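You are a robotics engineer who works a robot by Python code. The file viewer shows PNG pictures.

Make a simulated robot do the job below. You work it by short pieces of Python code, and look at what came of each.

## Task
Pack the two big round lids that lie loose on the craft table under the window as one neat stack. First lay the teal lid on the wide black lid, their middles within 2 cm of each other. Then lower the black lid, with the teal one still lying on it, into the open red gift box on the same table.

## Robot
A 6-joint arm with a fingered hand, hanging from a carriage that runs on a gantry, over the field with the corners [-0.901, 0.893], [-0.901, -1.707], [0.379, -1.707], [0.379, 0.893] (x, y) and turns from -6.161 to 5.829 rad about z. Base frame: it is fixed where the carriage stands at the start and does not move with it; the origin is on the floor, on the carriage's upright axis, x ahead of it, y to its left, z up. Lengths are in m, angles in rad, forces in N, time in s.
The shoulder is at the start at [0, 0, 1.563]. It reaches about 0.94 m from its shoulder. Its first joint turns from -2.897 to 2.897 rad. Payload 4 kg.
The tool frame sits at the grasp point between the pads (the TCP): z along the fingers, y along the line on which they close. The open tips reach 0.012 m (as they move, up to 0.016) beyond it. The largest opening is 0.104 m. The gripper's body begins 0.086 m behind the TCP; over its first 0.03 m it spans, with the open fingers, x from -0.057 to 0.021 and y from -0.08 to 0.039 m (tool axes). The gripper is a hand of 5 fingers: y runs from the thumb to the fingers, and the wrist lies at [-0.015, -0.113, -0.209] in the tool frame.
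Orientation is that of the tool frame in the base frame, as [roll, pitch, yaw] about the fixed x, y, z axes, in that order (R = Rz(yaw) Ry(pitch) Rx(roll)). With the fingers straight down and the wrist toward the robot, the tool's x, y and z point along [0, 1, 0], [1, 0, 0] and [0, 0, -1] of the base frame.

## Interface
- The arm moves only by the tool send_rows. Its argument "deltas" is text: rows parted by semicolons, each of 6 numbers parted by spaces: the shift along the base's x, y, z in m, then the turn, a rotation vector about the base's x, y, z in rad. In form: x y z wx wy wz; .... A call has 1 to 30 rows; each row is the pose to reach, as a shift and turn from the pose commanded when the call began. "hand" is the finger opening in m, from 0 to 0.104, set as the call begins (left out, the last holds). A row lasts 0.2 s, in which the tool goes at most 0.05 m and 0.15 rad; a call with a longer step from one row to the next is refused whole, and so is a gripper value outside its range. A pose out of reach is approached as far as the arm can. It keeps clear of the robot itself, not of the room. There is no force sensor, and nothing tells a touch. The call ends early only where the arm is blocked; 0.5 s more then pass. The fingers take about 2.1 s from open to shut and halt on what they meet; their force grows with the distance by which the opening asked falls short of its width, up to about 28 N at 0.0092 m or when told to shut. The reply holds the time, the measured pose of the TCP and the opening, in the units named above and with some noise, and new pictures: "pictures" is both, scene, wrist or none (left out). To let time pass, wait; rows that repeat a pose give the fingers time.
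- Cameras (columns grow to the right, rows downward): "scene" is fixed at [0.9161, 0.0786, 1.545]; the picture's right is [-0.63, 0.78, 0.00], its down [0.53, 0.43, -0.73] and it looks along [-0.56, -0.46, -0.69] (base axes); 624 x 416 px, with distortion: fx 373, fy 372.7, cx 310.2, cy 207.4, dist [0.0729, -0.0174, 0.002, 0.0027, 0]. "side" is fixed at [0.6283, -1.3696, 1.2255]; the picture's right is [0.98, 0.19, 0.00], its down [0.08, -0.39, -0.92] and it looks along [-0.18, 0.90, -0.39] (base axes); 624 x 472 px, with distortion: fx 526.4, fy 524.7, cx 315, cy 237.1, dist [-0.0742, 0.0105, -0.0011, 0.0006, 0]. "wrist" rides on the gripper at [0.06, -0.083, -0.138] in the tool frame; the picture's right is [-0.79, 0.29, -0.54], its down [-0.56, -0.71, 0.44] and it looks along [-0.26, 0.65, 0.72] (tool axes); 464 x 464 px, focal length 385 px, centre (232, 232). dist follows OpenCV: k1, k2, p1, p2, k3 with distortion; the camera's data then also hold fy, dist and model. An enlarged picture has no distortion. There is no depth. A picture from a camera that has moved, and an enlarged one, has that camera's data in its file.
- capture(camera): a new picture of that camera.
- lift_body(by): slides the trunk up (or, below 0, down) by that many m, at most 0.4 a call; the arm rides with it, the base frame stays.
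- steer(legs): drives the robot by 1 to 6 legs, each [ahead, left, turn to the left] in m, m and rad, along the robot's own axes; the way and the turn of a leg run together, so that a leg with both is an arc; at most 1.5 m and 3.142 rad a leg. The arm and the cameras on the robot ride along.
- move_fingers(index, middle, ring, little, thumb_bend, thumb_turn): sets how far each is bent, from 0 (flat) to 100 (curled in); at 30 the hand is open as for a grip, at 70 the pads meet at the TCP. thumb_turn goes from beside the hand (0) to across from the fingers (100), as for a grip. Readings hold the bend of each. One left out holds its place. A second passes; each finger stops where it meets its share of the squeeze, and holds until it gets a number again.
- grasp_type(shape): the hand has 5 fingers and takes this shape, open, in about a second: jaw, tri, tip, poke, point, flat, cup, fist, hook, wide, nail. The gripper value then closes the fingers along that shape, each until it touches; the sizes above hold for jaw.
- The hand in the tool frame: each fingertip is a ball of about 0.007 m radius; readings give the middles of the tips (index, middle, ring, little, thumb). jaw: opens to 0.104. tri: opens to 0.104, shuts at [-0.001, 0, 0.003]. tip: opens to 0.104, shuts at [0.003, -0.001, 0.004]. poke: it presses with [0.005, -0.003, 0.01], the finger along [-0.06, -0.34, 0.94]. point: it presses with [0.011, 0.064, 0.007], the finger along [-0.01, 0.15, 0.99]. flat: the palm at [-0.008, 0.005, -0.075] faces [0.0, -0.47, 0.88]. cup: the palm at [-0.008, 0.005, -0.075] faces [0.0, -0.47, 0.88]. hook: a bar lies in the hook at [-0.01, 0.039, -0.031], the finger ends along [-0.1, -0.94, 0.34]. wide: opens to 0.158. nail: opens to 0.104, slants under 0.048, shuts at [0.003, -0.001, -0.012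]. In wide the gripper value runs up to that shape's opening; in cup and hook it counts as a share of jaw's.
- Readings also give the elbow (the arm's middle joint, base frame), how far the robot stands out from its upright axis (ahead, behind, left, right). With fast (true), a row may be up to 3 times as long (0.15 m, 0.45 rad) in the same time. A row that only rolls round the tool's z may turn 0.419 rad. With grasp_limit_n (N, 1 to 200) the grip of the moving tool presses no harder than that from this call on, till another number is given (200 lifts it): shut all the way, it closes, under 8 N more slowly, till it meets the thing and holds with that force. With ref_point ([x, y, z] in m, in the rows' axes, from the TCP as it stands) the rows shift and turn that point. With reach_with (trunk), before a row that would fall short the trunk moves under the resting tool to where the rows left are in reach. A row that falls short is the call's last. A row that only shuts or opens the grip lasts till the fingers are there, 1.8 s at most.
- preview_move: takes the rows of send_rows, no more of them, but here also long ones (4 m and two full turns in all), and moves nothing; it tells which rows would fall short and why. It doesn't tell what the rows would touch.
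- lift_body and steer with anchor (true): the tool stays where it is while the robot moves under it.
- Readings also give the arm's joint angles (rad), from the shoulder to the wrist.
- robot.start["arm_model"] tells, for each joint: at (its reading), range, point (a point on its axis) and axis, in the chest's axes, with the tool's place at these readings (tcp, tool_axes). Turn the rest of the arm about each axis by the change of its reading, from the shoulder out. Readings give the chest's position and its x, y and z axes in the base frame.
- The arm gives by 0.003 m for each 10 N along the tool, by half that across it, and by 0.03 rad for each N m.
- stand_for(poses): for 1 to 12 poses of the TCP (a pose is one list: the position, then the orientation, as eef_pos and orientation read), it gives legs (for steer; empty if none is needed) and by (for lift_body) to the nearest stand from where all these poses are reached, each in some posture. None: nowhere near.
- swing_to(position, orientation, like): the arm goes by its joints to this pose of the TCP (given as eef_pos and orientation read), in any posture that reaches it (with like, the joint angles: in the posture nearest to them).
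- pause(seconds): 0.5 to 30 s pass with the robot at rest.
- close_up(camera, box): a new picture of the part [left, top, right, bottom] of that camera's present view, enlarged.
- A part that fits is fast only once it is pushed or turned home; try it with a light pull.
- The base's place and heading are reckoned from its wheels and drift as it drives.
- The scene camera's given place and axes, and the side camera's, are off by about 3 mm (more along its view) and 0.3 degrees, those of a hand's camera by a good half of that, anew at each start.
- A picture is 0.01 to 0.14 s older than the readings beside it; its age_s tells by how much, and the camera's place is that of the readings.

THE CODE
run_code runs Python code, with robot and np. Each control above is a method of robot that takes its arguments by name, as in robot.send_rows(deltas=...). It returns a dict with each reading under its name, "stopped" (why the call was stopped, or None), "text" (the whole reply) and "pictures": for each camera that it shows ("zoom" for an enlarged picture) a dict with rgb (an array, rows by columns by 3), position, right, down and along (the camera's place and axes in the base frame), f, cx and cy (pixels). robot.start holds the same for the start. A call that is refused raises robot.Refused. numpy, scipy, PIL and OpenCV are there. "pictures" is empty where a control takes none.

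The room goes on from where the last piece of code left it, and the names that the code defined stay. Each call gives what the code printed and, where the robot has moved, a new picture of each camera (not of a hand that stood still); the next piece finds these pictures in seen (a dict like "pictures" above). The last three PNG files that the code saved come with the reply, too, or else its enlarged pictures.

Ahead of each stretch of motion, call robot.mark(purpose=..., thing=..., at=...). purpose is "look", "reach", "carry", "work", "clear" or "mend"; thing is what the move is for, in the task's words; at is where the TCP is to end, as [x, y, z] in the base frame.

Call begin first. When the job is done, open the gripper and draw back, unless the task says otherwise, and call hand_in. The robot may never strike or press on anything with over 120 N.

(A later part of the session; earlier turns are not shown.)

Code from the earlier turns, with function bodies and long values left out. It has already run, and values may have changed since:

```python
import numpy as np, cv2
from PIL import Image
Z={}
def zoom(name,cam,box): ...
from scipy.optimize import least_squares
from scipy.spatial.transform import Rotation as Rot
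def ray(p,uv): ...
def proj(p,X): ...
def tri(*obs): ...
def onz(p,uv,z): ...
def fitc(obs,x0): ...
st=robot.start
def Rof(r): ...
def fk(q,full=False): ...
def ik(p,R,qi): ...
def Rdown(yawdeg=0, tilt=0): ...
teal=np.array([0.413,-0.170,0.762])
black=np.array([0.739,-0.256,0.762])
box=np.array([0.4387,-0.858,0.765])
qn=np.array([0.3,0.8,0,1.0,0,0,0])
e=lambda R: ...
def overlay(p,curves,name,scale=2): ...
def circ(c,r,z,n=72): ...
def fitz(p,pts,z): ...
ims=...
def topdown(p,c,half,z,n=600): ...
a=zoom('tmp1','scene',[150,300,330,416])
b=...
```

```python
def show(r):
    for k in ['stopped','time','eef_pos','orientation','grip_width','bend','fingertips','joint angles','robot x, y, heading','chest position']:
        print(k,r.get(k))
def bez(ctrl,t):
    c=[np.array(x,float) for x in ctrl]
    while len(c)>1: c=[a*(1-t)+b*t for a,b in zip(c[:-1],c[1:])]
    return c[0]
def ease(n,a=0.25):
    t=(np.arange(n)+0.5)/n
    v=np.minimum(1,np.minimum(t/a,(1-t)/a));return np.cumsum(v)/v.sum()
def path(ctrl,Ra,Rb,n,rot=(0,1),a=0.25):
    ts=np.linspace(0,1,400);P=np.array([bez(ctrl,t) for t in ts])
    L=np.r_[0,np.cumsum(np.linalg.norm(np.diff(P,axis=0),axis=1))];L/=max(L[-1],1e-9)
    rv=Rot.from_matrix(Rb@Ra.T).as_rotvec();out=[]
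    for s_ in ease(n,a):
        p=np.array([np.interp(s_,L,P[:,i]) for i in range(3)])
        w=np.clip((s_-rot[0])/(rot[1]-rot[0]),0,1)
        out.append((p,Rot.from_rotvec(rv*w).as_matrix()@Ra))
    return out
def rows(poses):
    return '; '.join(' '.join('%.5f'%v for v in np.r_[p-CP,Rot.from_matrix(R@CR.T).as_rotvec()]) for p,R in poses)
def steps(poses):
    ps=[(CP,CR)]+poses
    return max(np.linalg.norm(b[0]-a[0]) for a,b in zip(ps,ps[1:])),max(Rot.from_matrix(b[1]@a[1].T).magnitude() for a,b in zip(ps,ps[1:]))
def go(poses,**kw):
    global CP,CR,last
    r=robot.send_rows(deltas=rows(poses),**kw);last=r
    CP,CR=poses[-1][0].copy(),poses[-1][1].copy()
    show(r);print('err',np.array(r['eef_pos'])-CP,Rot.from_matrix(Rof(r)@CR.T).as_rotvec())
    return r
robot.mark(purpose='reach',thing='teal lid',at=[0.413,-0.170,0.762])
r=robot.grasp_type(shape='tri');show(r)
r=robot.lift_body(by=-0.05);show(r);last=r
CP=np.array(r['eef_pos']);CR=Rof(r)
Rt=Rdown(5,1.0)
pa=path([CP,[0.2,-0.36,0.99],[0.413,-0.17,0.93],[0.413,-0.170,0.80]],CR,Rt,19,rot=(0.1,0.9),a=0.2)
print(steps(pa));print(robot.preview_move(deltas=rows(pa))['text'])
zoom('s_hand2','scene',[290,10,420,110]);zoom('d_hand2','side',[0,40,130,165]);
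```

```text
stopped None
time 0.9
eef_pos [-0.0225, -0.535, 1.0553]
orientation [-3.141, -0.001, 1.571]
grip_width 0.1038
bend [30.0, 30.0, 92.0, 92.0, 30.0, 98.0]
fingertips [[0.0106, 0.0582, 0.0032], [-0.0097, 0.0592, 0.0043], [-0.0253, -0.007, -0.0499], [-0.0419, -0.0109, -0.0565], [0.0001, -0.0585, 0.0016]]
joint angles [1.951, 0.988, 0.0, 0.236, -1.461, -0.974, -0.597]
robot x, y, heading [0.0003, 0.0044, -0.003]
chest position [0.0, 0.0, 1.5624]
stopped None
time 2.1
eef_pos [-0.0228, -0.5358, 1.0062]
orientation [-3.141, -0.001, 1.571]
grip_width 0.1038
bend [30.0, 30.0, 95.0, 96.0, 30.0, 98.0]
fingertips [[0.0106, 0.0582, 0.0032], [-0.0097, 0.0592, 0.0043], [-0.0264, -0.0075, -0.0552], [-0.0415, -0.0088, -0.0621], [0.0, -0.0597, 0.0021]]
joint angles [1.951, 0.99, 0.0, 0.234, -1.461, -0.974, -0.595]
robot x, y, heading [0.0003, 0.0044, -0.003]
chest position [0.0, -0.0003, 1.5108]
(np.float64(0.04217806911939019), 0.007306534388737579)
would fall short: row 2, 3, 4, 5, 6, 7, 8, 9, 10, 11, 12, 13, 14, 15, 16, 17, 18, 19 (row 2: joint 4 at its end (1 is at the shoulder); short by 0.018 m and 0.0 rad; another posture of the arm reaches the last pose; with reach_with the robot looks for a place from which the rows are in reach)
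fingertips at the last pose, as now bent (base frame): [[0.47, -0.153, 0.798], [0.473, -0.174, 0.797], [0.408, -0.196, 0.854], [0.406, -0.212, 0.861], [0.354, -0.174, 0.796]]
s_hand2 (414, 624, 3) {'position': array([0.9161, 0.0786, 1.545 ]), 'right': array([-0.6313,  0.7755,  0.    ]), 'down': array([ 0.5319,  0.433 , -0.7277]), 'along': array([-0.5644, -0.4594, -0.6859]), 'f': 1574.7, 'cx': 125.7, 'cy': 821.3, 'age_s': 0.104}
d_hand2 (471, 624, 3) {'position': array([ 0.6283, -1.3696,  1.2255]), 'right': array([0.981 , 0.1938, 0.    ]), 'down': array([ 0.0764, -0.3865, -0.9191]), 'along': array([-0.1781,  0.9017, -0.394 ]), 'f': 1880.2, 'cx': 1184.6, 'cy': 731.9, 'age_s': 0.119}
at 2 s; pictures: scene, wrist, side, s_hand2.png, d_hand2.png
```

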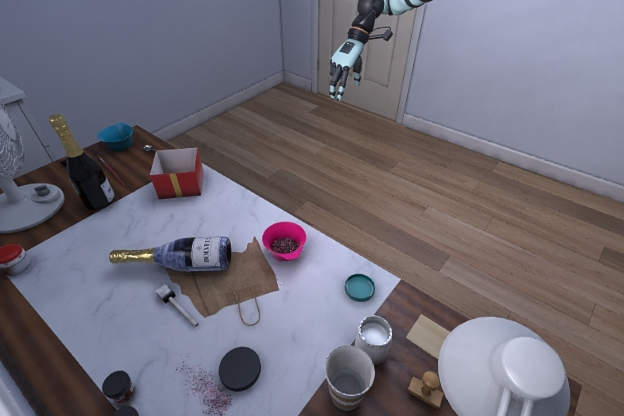

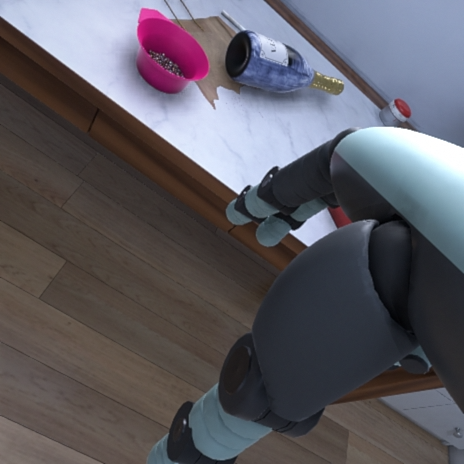

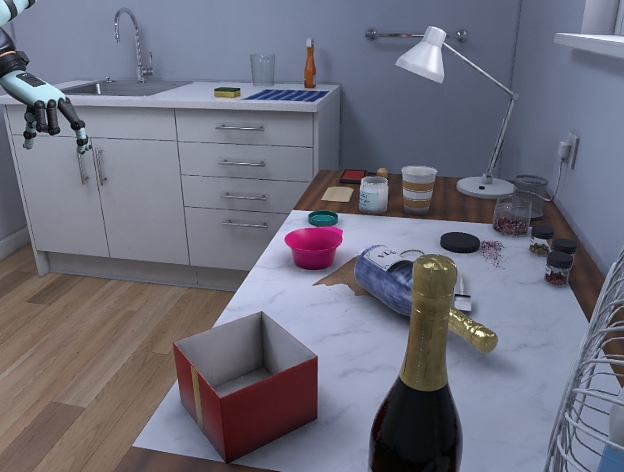

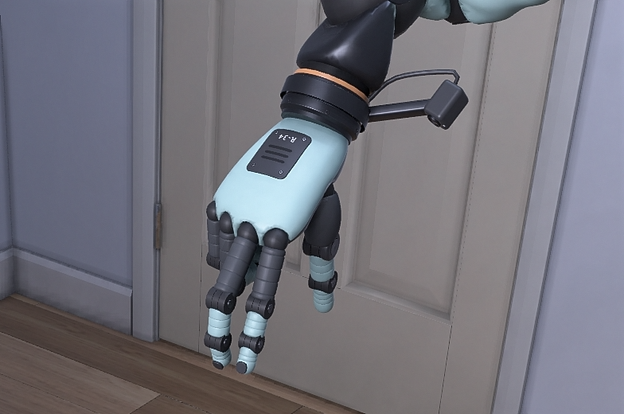

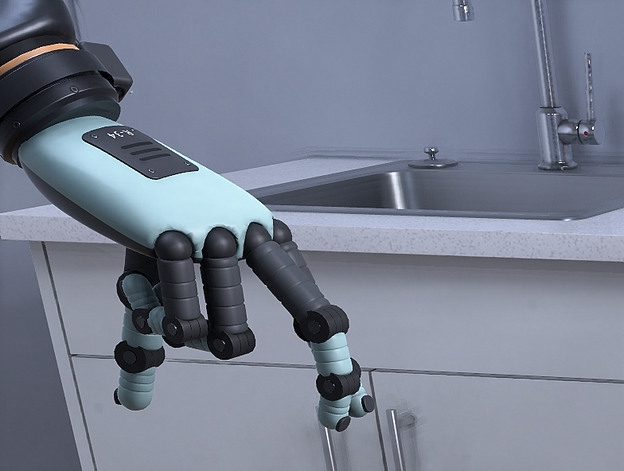

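```python
qs=np.array(last['joint angles']);ch=np.array(last['chest position'])
pT=np.array([0.413,-0.170,0.80])
qm,_=ik(pT+[0,0,0.10]-ch,Rt,qn);qe,_=ik(pT-ch,Rt,qm)
print(qm,qe)
def jpath(qc,ch,n,a=0.2,w=0.25):
    ts=np.linspace(0,1,300);F=[fk(bez(qc,t)) for t in ts]
    dl=[np.hypot(np.linalg.norm(b[0]-a_[0]),w*Rot.from_matrix(b[1]@a_[1].T).magnitude()) for a_,b in zip(F,F[1:])]
    L=np.r_[0,np.cumsum(dl)];L/=L[-1]
    out=[];qq=[]
    for s_ in ease(n,a):
        q=bez(qc,np.interp(s_,L,ts));p,R=fk(q);out.append((p+ch,Rot.from_matrix(R).as_matrix()));qq.append(q)
    return out,qq
pa,qq=jpath([qs,qm,qe],ch,20)
pa[-1]=(pT,Rt)
for (p,R),q in zip(pa,qq): print(p,np.degrees(Rot.from_matrix(R@Rdown(0).T).as_rotvec()).round(0),q)
print(steps(pa));print(robot.preview_move(deltas=rows(pa))['text'])
```

```text
[ 0.7468  0.0413  0.      1.5562 -0.8601 -0.9253  0.033 ] [ 0.7014  0.0846  0.      1.1705 -0.5866 -0.6616 -0.2828]
[-0.018  -0.536   1.0028] [ 0.  0. -0.] [ 1.9417  0.9827  0.      0.2442 -1.4563 -0.9736 -0.5901]
[-0.0034 -0.5369  0.9964] [0. 1. 0.] [ 1.9137  0.9607  0.      0.2748 -1.4423 -0.9724 -0.5756]
[ 0.0211 -0.5372  0.986 ] [0. 1. 0.] [ 1.8671  0.924   0.      0.3256 -1.4188 -0.9703 -0.5517]
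[ 0.0557 -0.535   0.9722] [0. 2. 1.] [ 1.8017  0.8727  0.      0.3961 -1.3855 -0.9669 -0.5186]
[ 0.0951 -0.5286  0.9573] [0. 2. 1.] [ 1.7269  0.8142  0.      0.4759 -1.3468 -0.9624 -0.4814]
[ 0.1342 -0.5182  0.9435] [0. 3. 1.] [ 1.6517  0.7556  0.      0.5549 -1.3073 -0.9573 -0.4449]
[ 0.1724 -0.5039  0.9307] [0. 3. 2.] [ 1.5762  0.697   0.      0.633  -1.2668 -0.9513 -0.4093]
[ 0.2092 -0.4857  0.9189] [0. 4. 2.] [ 1.5003  0.6383  0.      0.7101 -1.2252 -0.9445 -0.3746]
[ 0.2443 -0.4638  0.9082] [0. 4. 2.] [ 1.4237  0.5795  0.      0.786  -1.1824 -0.9365 -0.341 ]
[ 0.2773 -0.4384  0.8984] [0. 3. 3.] [ 1.3465  0.5205  0.      0.8606 -1.138  -0.9272 -0.3087]
[ 0.3077 -0.4097  0.8896] [0. 3. 3.] [ 1.2684  0.4613  0.      0.9335 -1.0917 -0.9164 -0.278 ]
[ 0.3353 -0.378   0.8816] [0. 3. 3.] [ 1.1893  0.4019  0.      1.0044 -1.043  -0.9036 -0.2492]
[ 0.3596 -0.3437  0.8742] [0. 2. 3.] [ 1.1089  0.3422  0.      1.0724 -0.9912 -0.8881 -0.223 ]
[ 0.3803 -0.3071  0.8671] [0. 1. 4.] [ 1.0268  0.2823  0.      1.1364 -0.9352 -0.8691 -0.2006]
[ 0.3971 -0.2687  0.8596] [1. 1. 4.] [ 0.9425  0.2222  0.      1.1941 -0.873  -0.8447 -0.1838]
[ 0.4095 -0.2291  0.8503] [ 1. -0.  5.] [ 0.8551  0.1624  0.      1.2401 -0.8006 -0.8111 -0.1772]
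[ 0.4159 -0.1949  0.8372] [ 1. -1.  5.] [ 0.7759  0.1126  0.      1.2575 -0.7211 -0.7661 -0.1901]
[ 0.4164 -0.175   0.8199] [ 1. -1.  5.] [ 0.7234  0.0863  0.      1.2323 -0.6471 -0.7142 -0.2273]
[ 0.4141 -0.1701  0.8051] [ 0. -1.  5.] [ 0.7044  0.083   0.      1.1887 -0.6005 -0.6747 -0.2676]
[ 0.413 -0.17   0.8  ] [ 0. -1.  5.] [ 0.7014  0.0846  0.      1.1705 -0.5866 -0.6616 -0.2828]
(np.float64(0.042764432113192224), 0.017401605517815714)
every row is in reach
fingertips at the last pose, as now bent (base frame): [[0.47, -0.153, 0.798], [0.473, -0.174, 0.797], [0.408, -0.196, 0.854], [0.406, -0.212, 0.861], [0.354, -0.174, 0.796]]
at 2 s; pictures: scene, wrist, side
```

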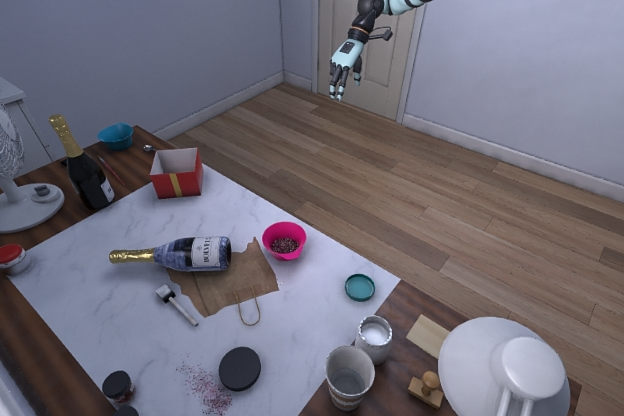

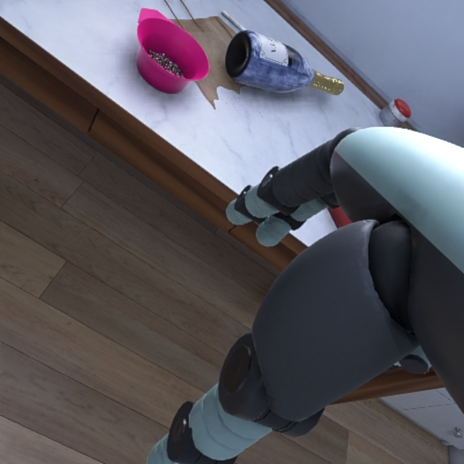

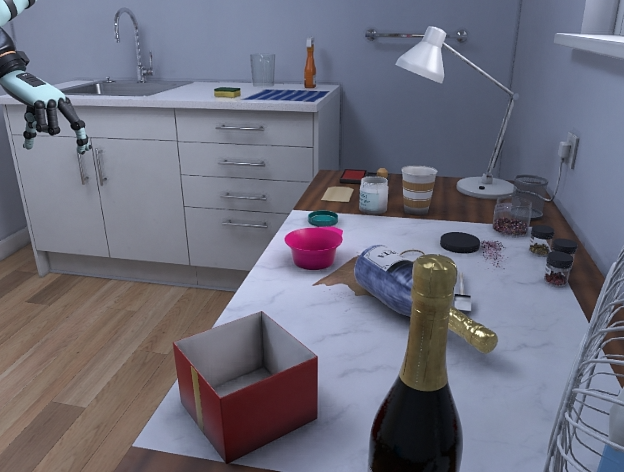

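```python
r=go(pa,hand=0.094,pictures='both')
def tips(r): return np.array(r['eef_pos'])+np.array(r['fingertips'])@Rof(r).T
def ball(p,X,rad=0.007):
    a=np.linspace(0,2*np.pi,16,endpoint=False)
    d=X-p['position'];d/=np.linalg.norm(d);u=np.cross(d,[0,0,1.]);u/=np.linalg.norm(u);v=np.cross(d,u)
    return X+rad*(np.outer(np.cos(a),u)+np.outer(np.sin(a),v))
def zq(cam,X,half):
    p=st['pictures'][cam];u,v=proj(p,X)[0];H,W=p['rgb'].shape[:2]
    hw=half*W/H
    u=np.clip(u,hw,W-hw);v=np.clip(v,half,H-half)
    return robot.close_up(camera=cam,box=[int(u-hw),int(v-half),int(u+hw),int(v+half)])['pictures']['zoom']
print(tips(r))
a=zq('scene',[0.413,-0.17,0.785],36);b=zq('side',[0.413,-0.17,0.785],40)
Z['h1s'],Z['h1d']=a,b
for p,n in((a,'a.png'),(b,'b.png')):
    overlay(p,[(ball(p,t),(255,255,0)) for t in tips(r)[[0,1,4]]],n)
overlay(r['pictures']['wrist'],[(circ(teal,.037,.7613),(255,255,0))]+[(ball(r['pictures']['wrist'],t),(255,0,0)) for t in tips(r)[[0,1,4]]],'w.png');
```

```text
stopped None
time 6.6
eef_pos [0.4142, -0.1697, 0.7989]
orientation [3.124, 0.0, 1.66]
grip_width 0.0965
bend [33.0, 34.0, 95.0, 96.0, 33.0, 98.0]
fingertips [[0.0102, 0.0539, 0.0042], [-0.0096, 0.0543, 0.0044], [-0.0264, -0.0075, -0.0552], [-0.0415, -0.0088, -0.0621], [-0.0002, -0.0547, 0.0031]]
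joint angles [0.702, 0.089, 0.0, 1.157, -0.586, -0.654, -0.286]
robot x, y, heading [0.0003, 0.0044, -0.003]
chest position [0.0, -0.0003, 1.5108]
err [ 0.0012  0.0003 -0.0011] [ 0.     -0.0001  0.0019]
[[ 0.467  -0.1547  0.7956]
 [ 0.4692 -0.1744  0.7955]
 [ 0.4081 -0.1967  0.854 ]
 [ 0.408  -0.2119  0.8608]
 [ 0.3598 -0.1748  0.7948]]
at 7 s; pictures: scene, wrist, side, a.png, b.png, w.png
```

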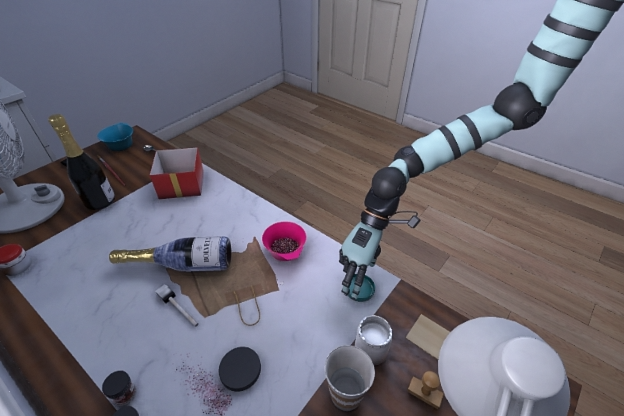

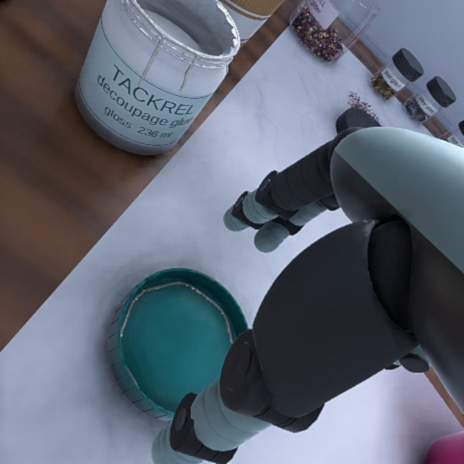

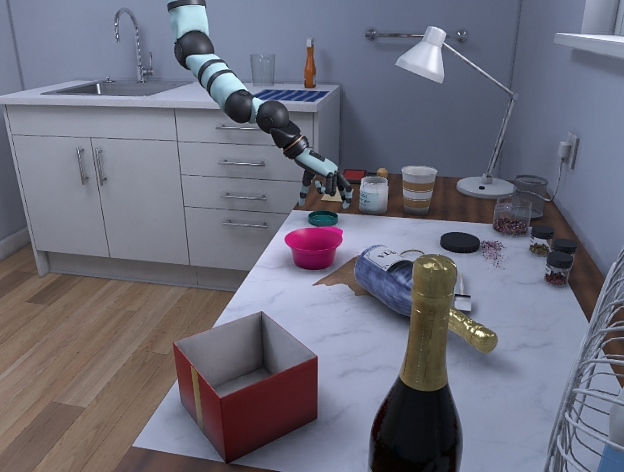

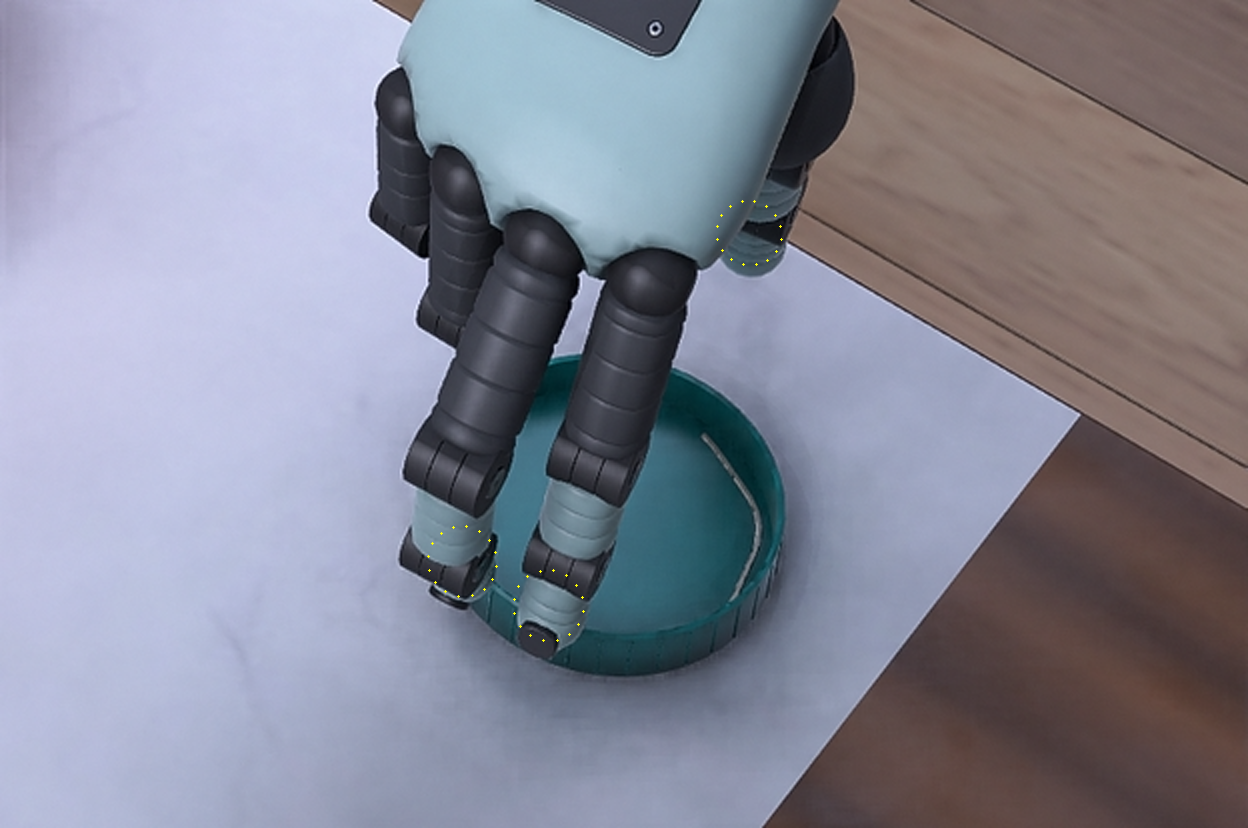

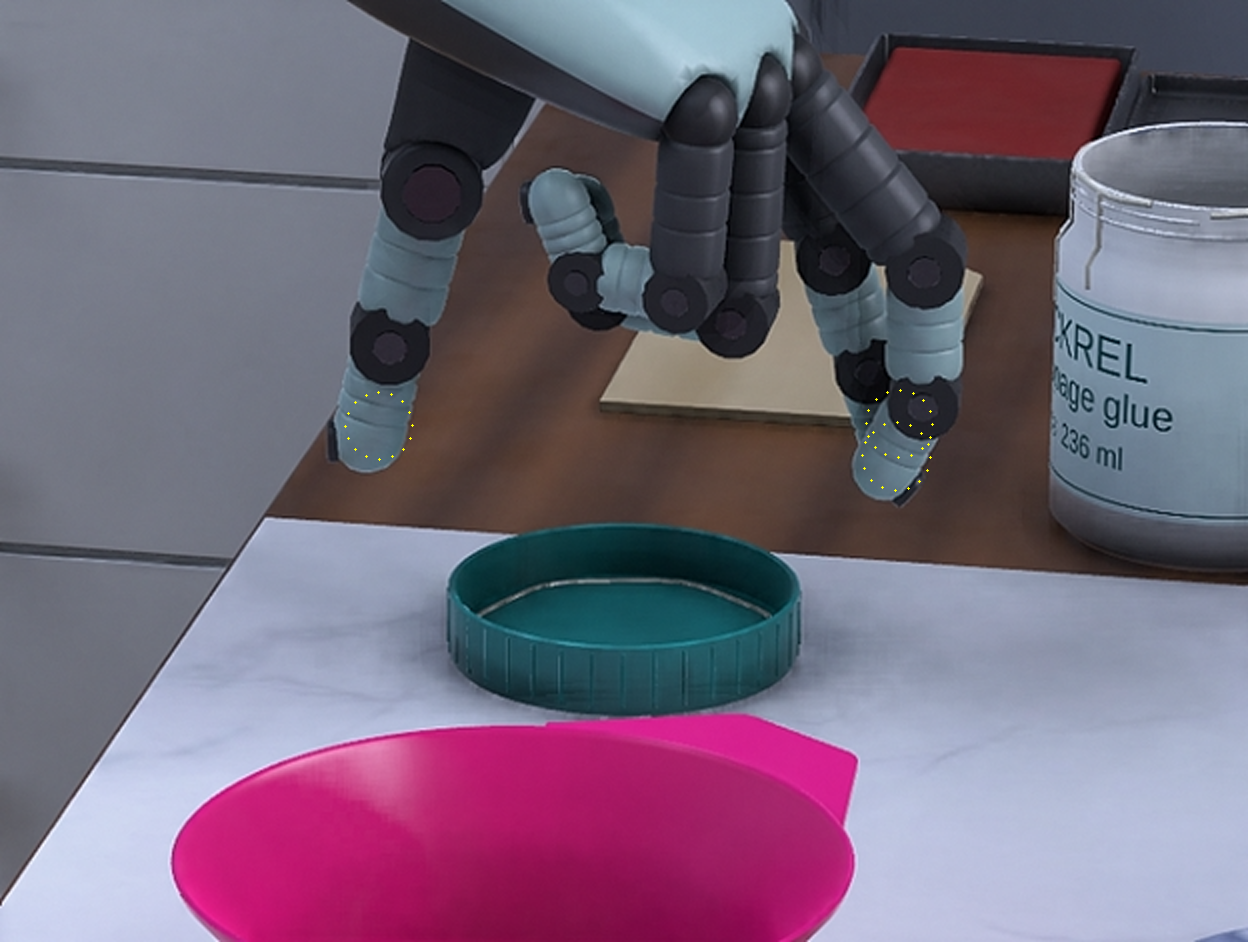

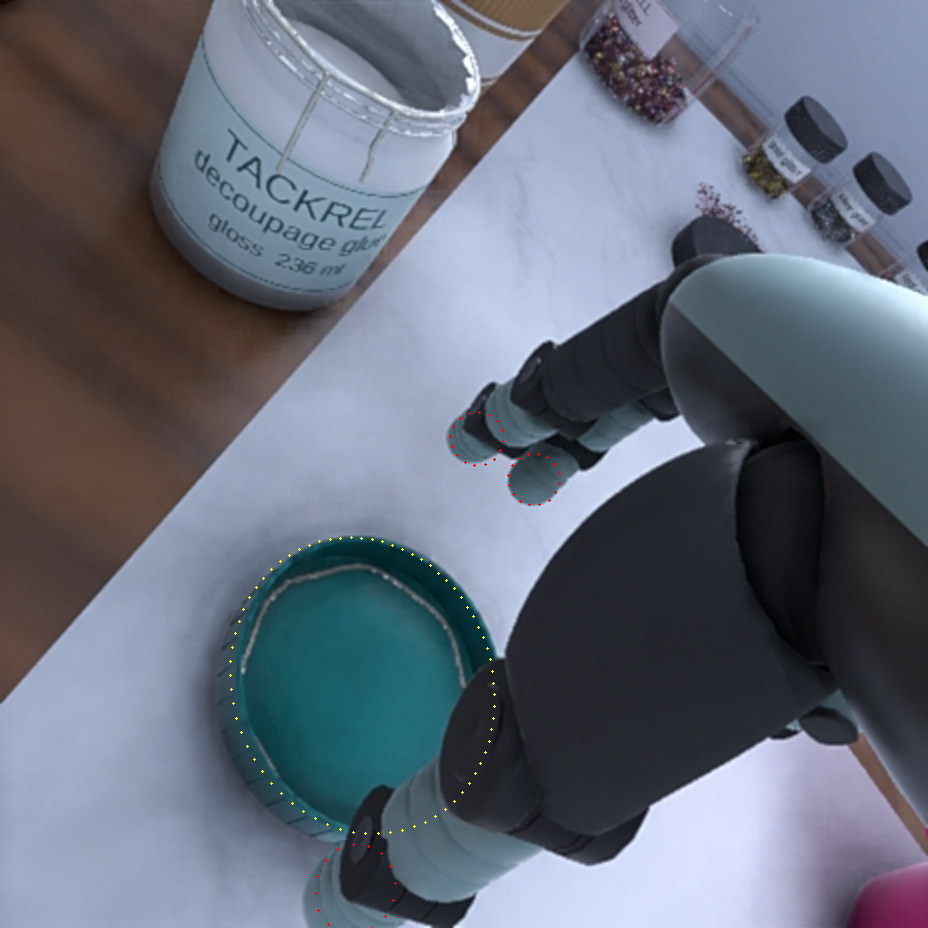

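```python
r=go(path([CP,[0.4122,-0.1702,0.762]],CR,CR,5,a=0.4))
r=go([(CP,CR)],hand=0.0,grasp_limit_n=10,pictures='both')
print(tips(r))
a=zq('scene',[0.413,-0.17,0.77],36);b=zq('side',[0.413,-0.17,0.775],36)
for p,n in((a,'a.png'),(b,'b.png')):
    overlay(p,[(ball(p,t),(255,255,0)) for t in tips(r)[[0,1,4]]],n)
```

```text
stopped None
time 8.0
eef_pos [0.4121, -0.1699, 0.7606]
orientation [3.124, 0.0, 1.66]
grip_width 0.0965
bend [33.0, 34.0, 95.0, 96.0, 33.0, 98.0]
fingertips [[0.0102, 0.0539, 0.0042], [-0.0096, 0.0543, 0.0044], [-0.0264, -0.0075, -0.0552], [-0.0415, -0.0088, -0.0621], [-0.0002, -0.0547, 0.0031]]
joint angles [0.693, 0.145, 0.0, 0.951, -0.527, -0.525, -0.379]
robot x, y, heading [0.0003, 0.0044, -0.003]
chest position [0.0, -0.0003, 1.5108]
err [-0.0001  0.0003 -0.0014] [ 0.     -0.0001  0.0019]
stopped None
time 9.1
eef_pos [0.412, -0.1698, 0.7608]
orientation [3.124, 0.0, 1.66]
grip_width 0.0796
bend [32.0, 43.0, 95.0, 96.0, 42.0, 99.0]
fingertips [[0.0106, 0.0562, 0.0038], [-0.0104, 0.0428, 0.0038], [-0.0264, -0.0075, -0.0552], [-0.0415, -0.0088, -0.0621], [0.0003, -0.0437, 0.0033]]
joint angles [0.693, 0.145, 0.0, 0.953, -0.527, -0.527, -0.377]
robot x, y, heading [0.0003, 0.0044, -0.003]
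chest position [0.0, -0.0003, 1.5108]
err [-0.0002  0.0004 -0.0012] [ 0.     -0.0001  0.0019]
[[ 0.4671 -0.1542  0.758 ]
 [ 0.4556 -0.1763  0.7578]
 [ 0.4059 -0.1968  0.8159]
 [ 0.4058 -0.212   0.8227]
 [ 0.3685 -0.1734  0.7567]]
at 9 s; pictures: scene, wrist, side, a.png, b.png
```

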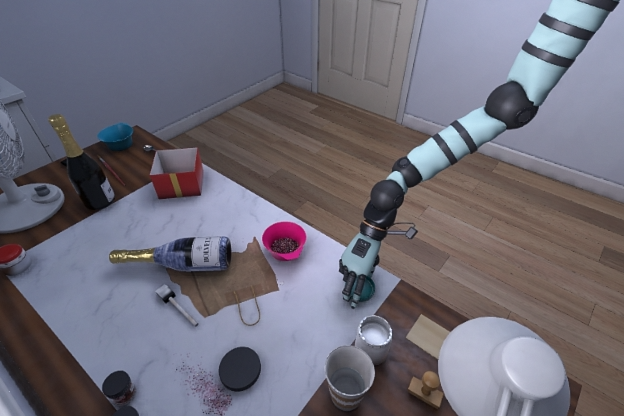

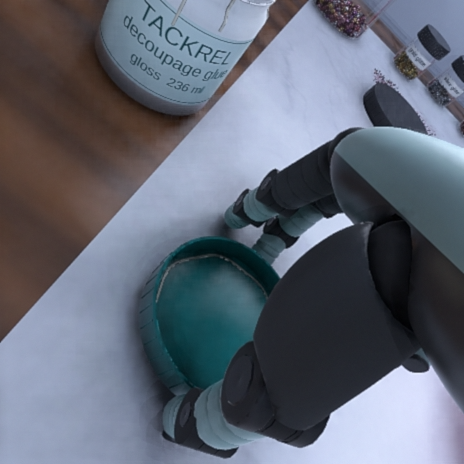

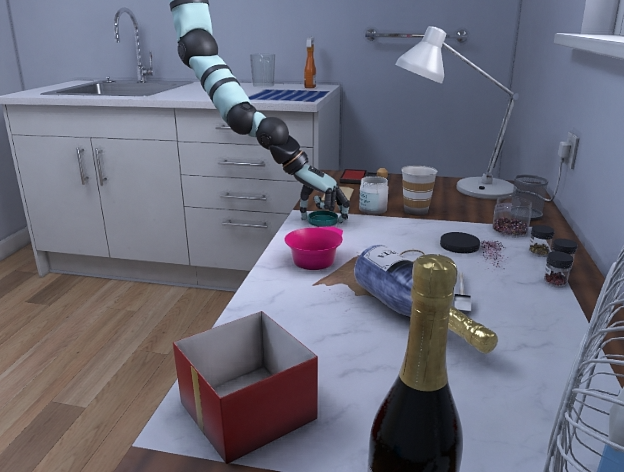

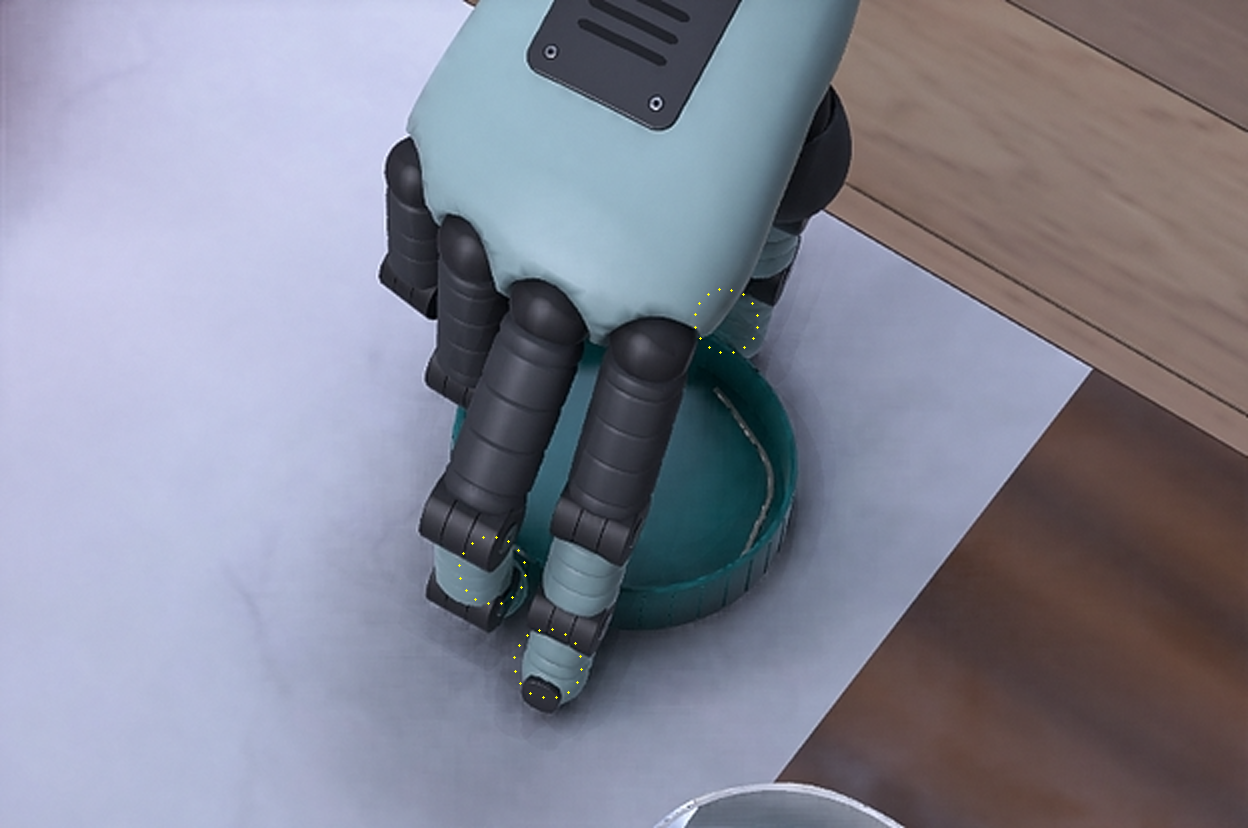

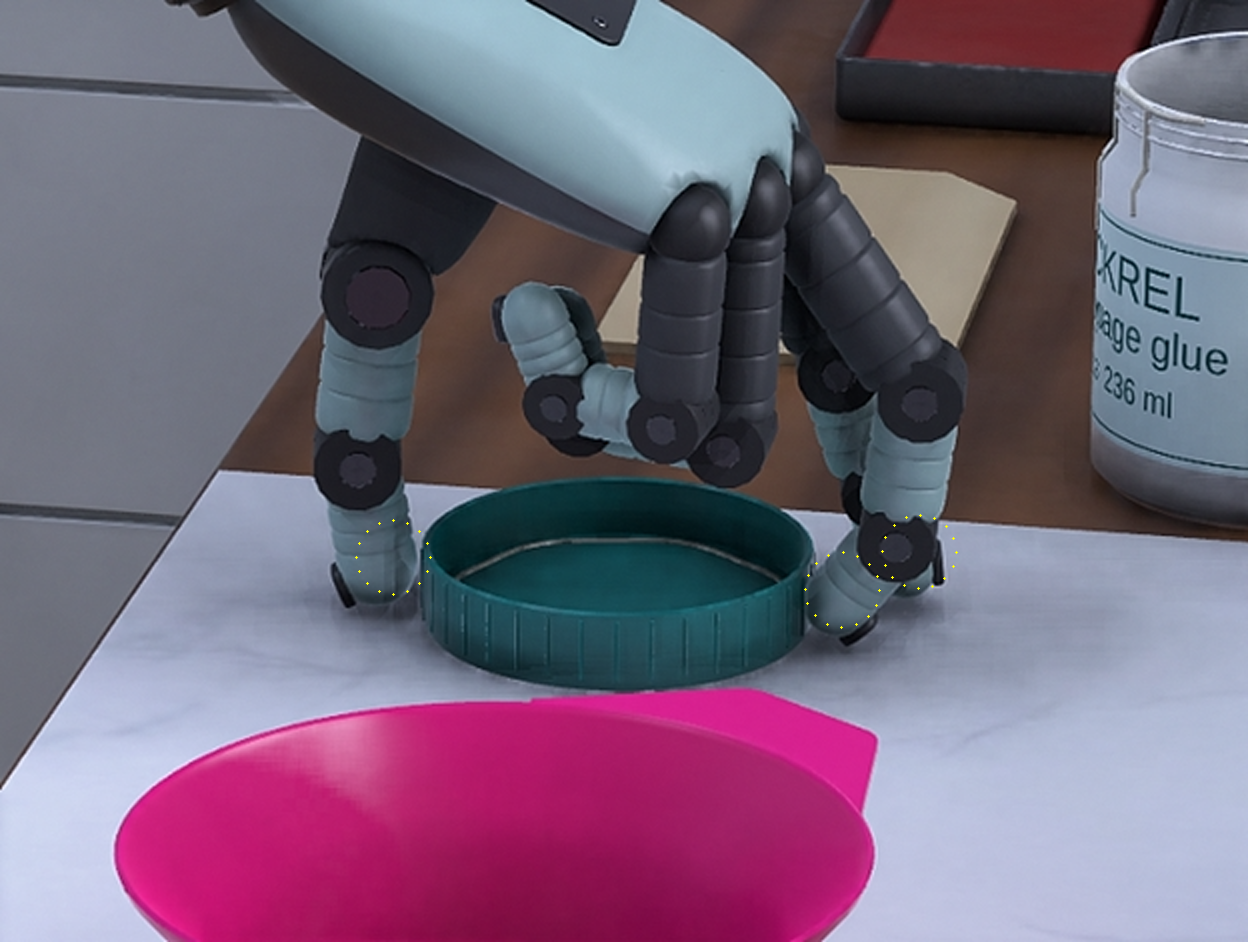

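```python
r=robot.capture(camera='wrist');print(r['text'])
p=robot.close_up(camera='wrist',box=[130,160,330,360])['pictures']['zoom'];Image.fromarray(p['rgb']).save('w.png')
p=robot.close_up(camera='scene',box=[335,283,377,311])['pictures']['zoom'];Image.fromarray(p['rgb']).save('a.png')
p=robot.close_up(camera='side',box=[322,198,362,228])['pictures']['zoom'];Image.fromarray(p['rgb']).save('b.png')
```

```text
taken
at 9 s; pictures: w.png, a.png, b.png
```

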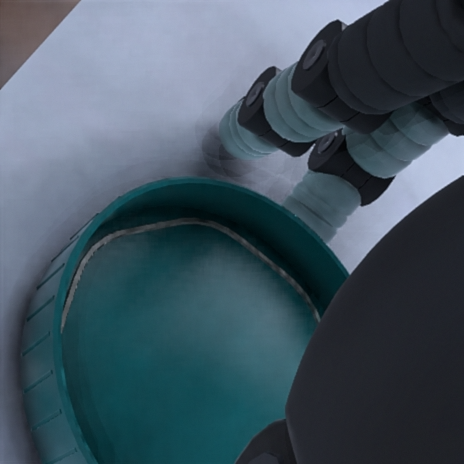

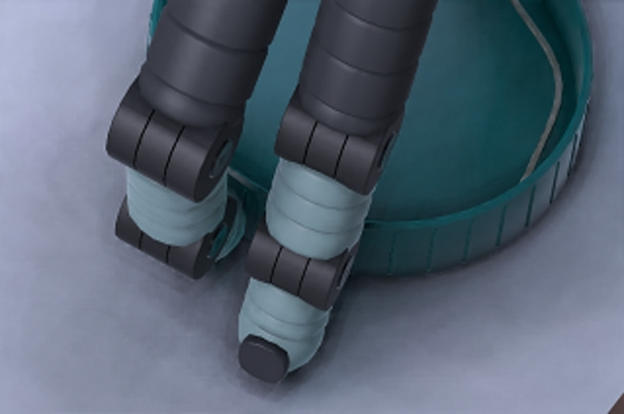

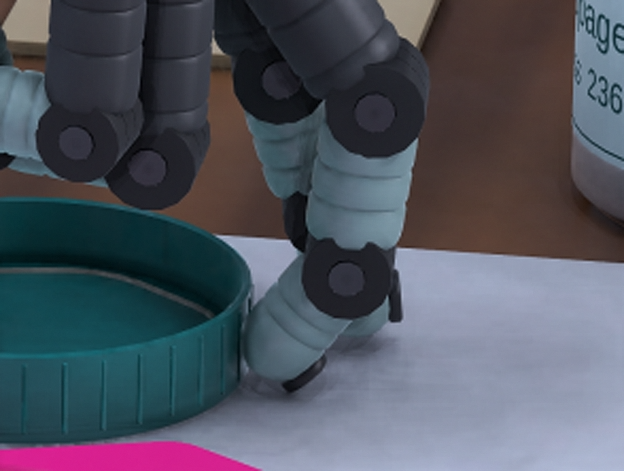

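```python
robot.mark(purpose='carry',thing='teal lid',at=[0.739,-0.256,0.778])
r=go([(CP+[0,0,0.002],CR),(CP+[0,0,0.005],CR)],hand=0.0,pictures='both')
print(tips(r))
a=zq('scene',[0.413,-0.17,0.77],36);b=zq('side',[0.413,-0.17,0.775],36)
for p,n in((a,'a.png'),(b,'b.png')):
    overlay(p,[(ball(p,t),(255,255,0)) for t in tips(r)[[0,1,4]]],n)
```

```text
stopped None
time 10.0
eef_pos [0.4128, -0.1692, 0.7662]
orientation [3.124, -0.002, 1.66]
grip_width 0.0745
bend [37.0, 43.0, 98.0, 99.0, 44.0, 99.0]
fingertips [[0.0104, 0.0473, 0.0062], [-0.0104, 0.0428, 0.0038], [-0.0264, -0.0068, -0.0608], [-0.0423, -0.0099, -0.0662], [0.0, -0.0393, 0.0028]]
joint angles [0.691, 0.138, 0.0, 0.976, -0.531, -0.541, -0.367]
robot x, y, heading [0.0003, 0.0044, -0.003]
chest position [0.0, -0.0003, 1.5108]
err [ 0.0006  0.001  -0.0008] [0.002  0.     0.0019]
[[ 0.4591 -0.1546  0.7609]
 [ 0.4564 -0.1757  0.7631]
 [ 0.4073 -0.1963  0.8268]
 [ 0.4056 -0.2124  0.8321]
 [ 0.3737 -0.1727  0.7627]]
at 10 s; pictures: scene, wrist, side, a.png, b.png
```

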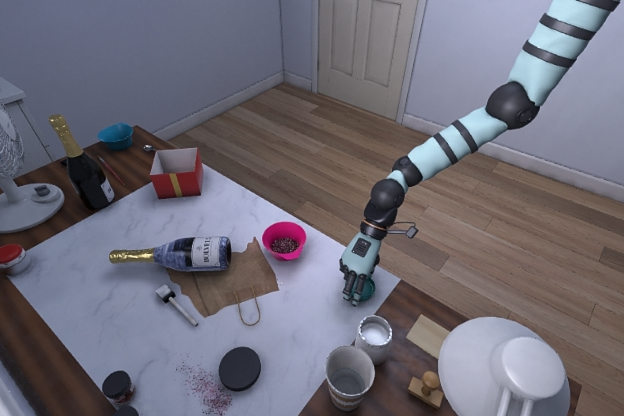

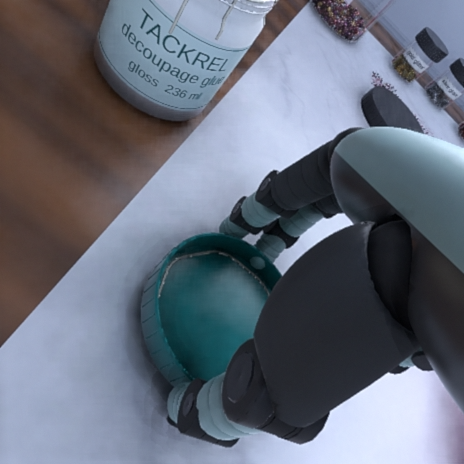

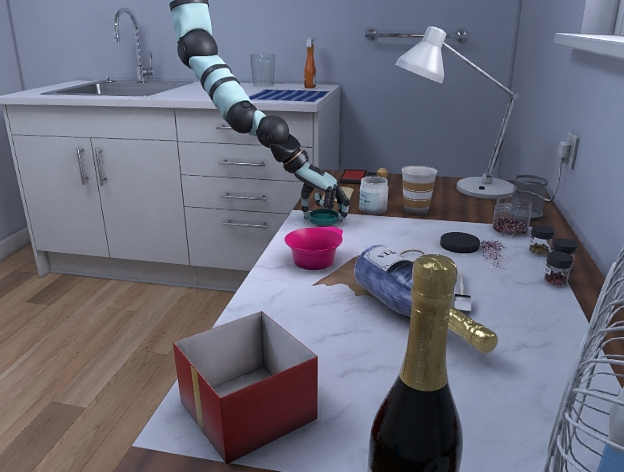

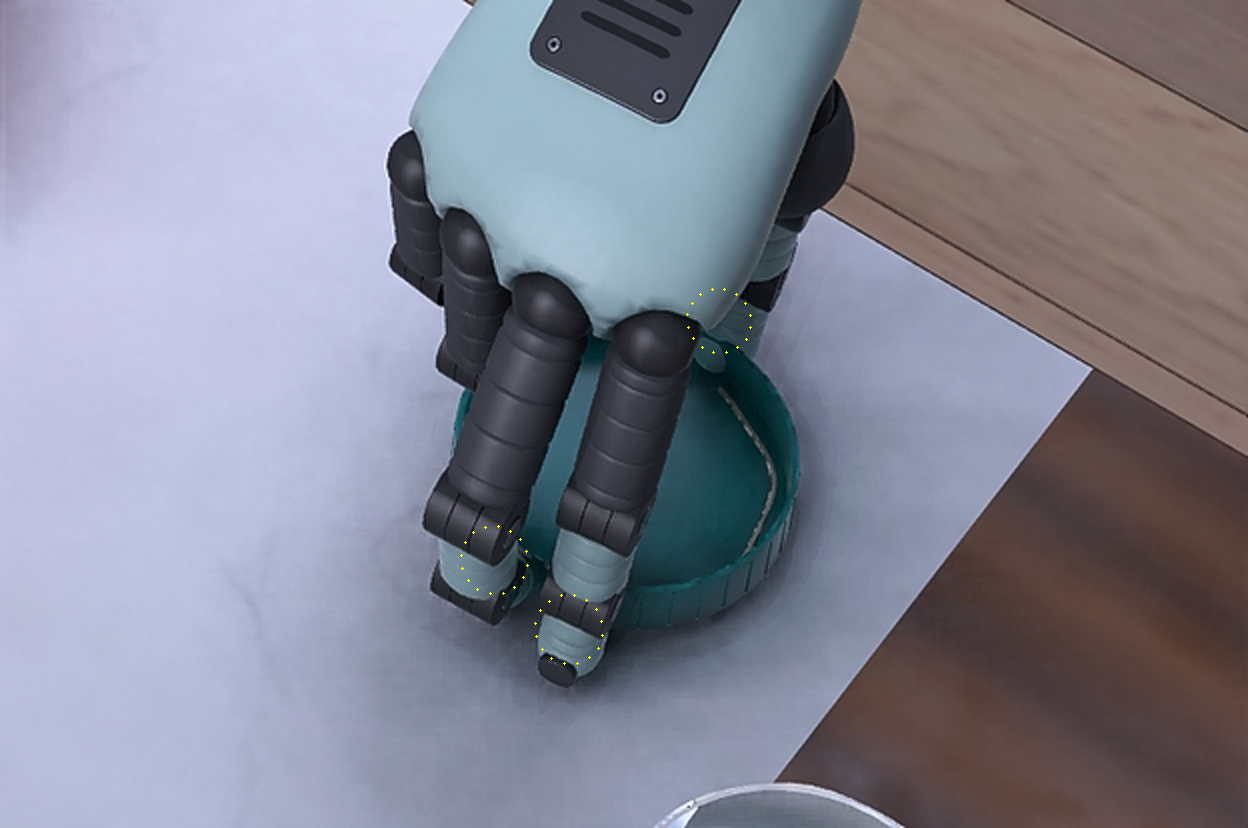

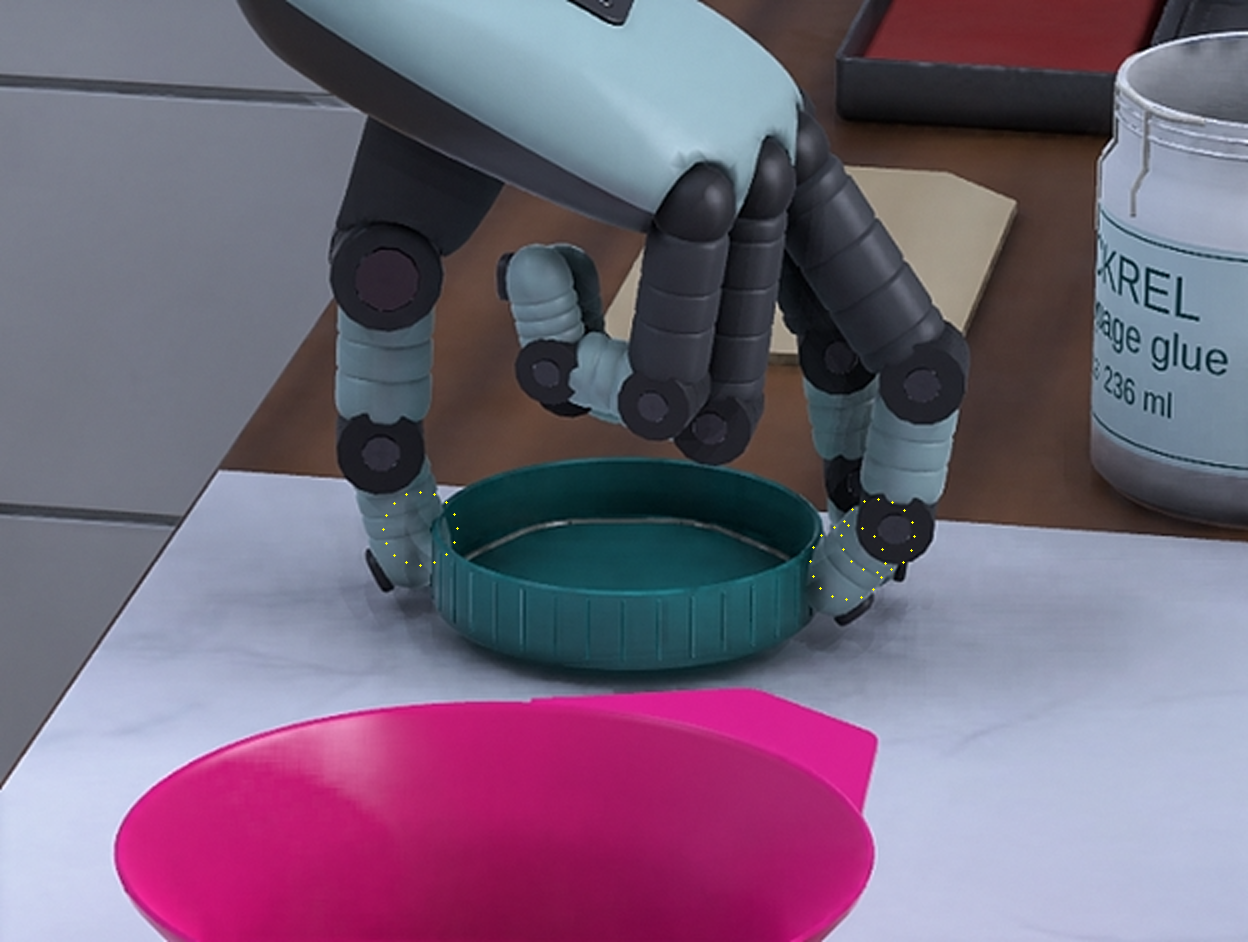

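```python
r=go(path([CP,CP+[0,0,0.063]],CR,CR,5,a=0.4),pictures='both')
print(tips(r))
a=zq('scene',CP,36);b=zq('side',CP+[0,0,.005],36)
Z['h2s'],Z['h2d']=a,b
for p,n in((a,'a.png'),(b,'b.png')):
    overlay(p,[(ball(p,t),(255,255,0)) for t in tips(r)[[0,1,4]]],n)
```

```text
stopped None
time 11.5
eef_pos [0.412, -0.1687, 0.8299]
orientation [3.124, 0.0, 1.66]
grip_width 0.0727
bend [38.0, 43.0, 100.0, 100.0, 46.0, 99.0]
fingertips [[0.0104, 0.0473, 0.0062], [-0.0104, 0.0428, 0.0038], [-0.0268, -0.0044, -0.0653], [-0.0423, -0.0065, -0.0697], [0.0, -0.0393, 0.0028]]
joint angles [0.714, 0.058, 0.0, 1.297, -0.649, -0.745, -0.209]
robot x, y, heading [0.0003, 0.0044, -0.003]
chest position [0.0, -0.0003, 1.5108]
err [-0.0002  0.0015 -0.0001] [ 0.     -0.0001  0.0019]
[[ 0.4583 -0.1541  0.8245]
 [ 0.4556 -0.1752  0.8269]
 [ 0.4089 -0.1959  0.8951]
 [ 0.4081 -0.2115  0.8995]
 [ 0.3729 -0.1722  0.8264]]
at 11 s; pictures: scene, wrist, side, a.png, b.png
```

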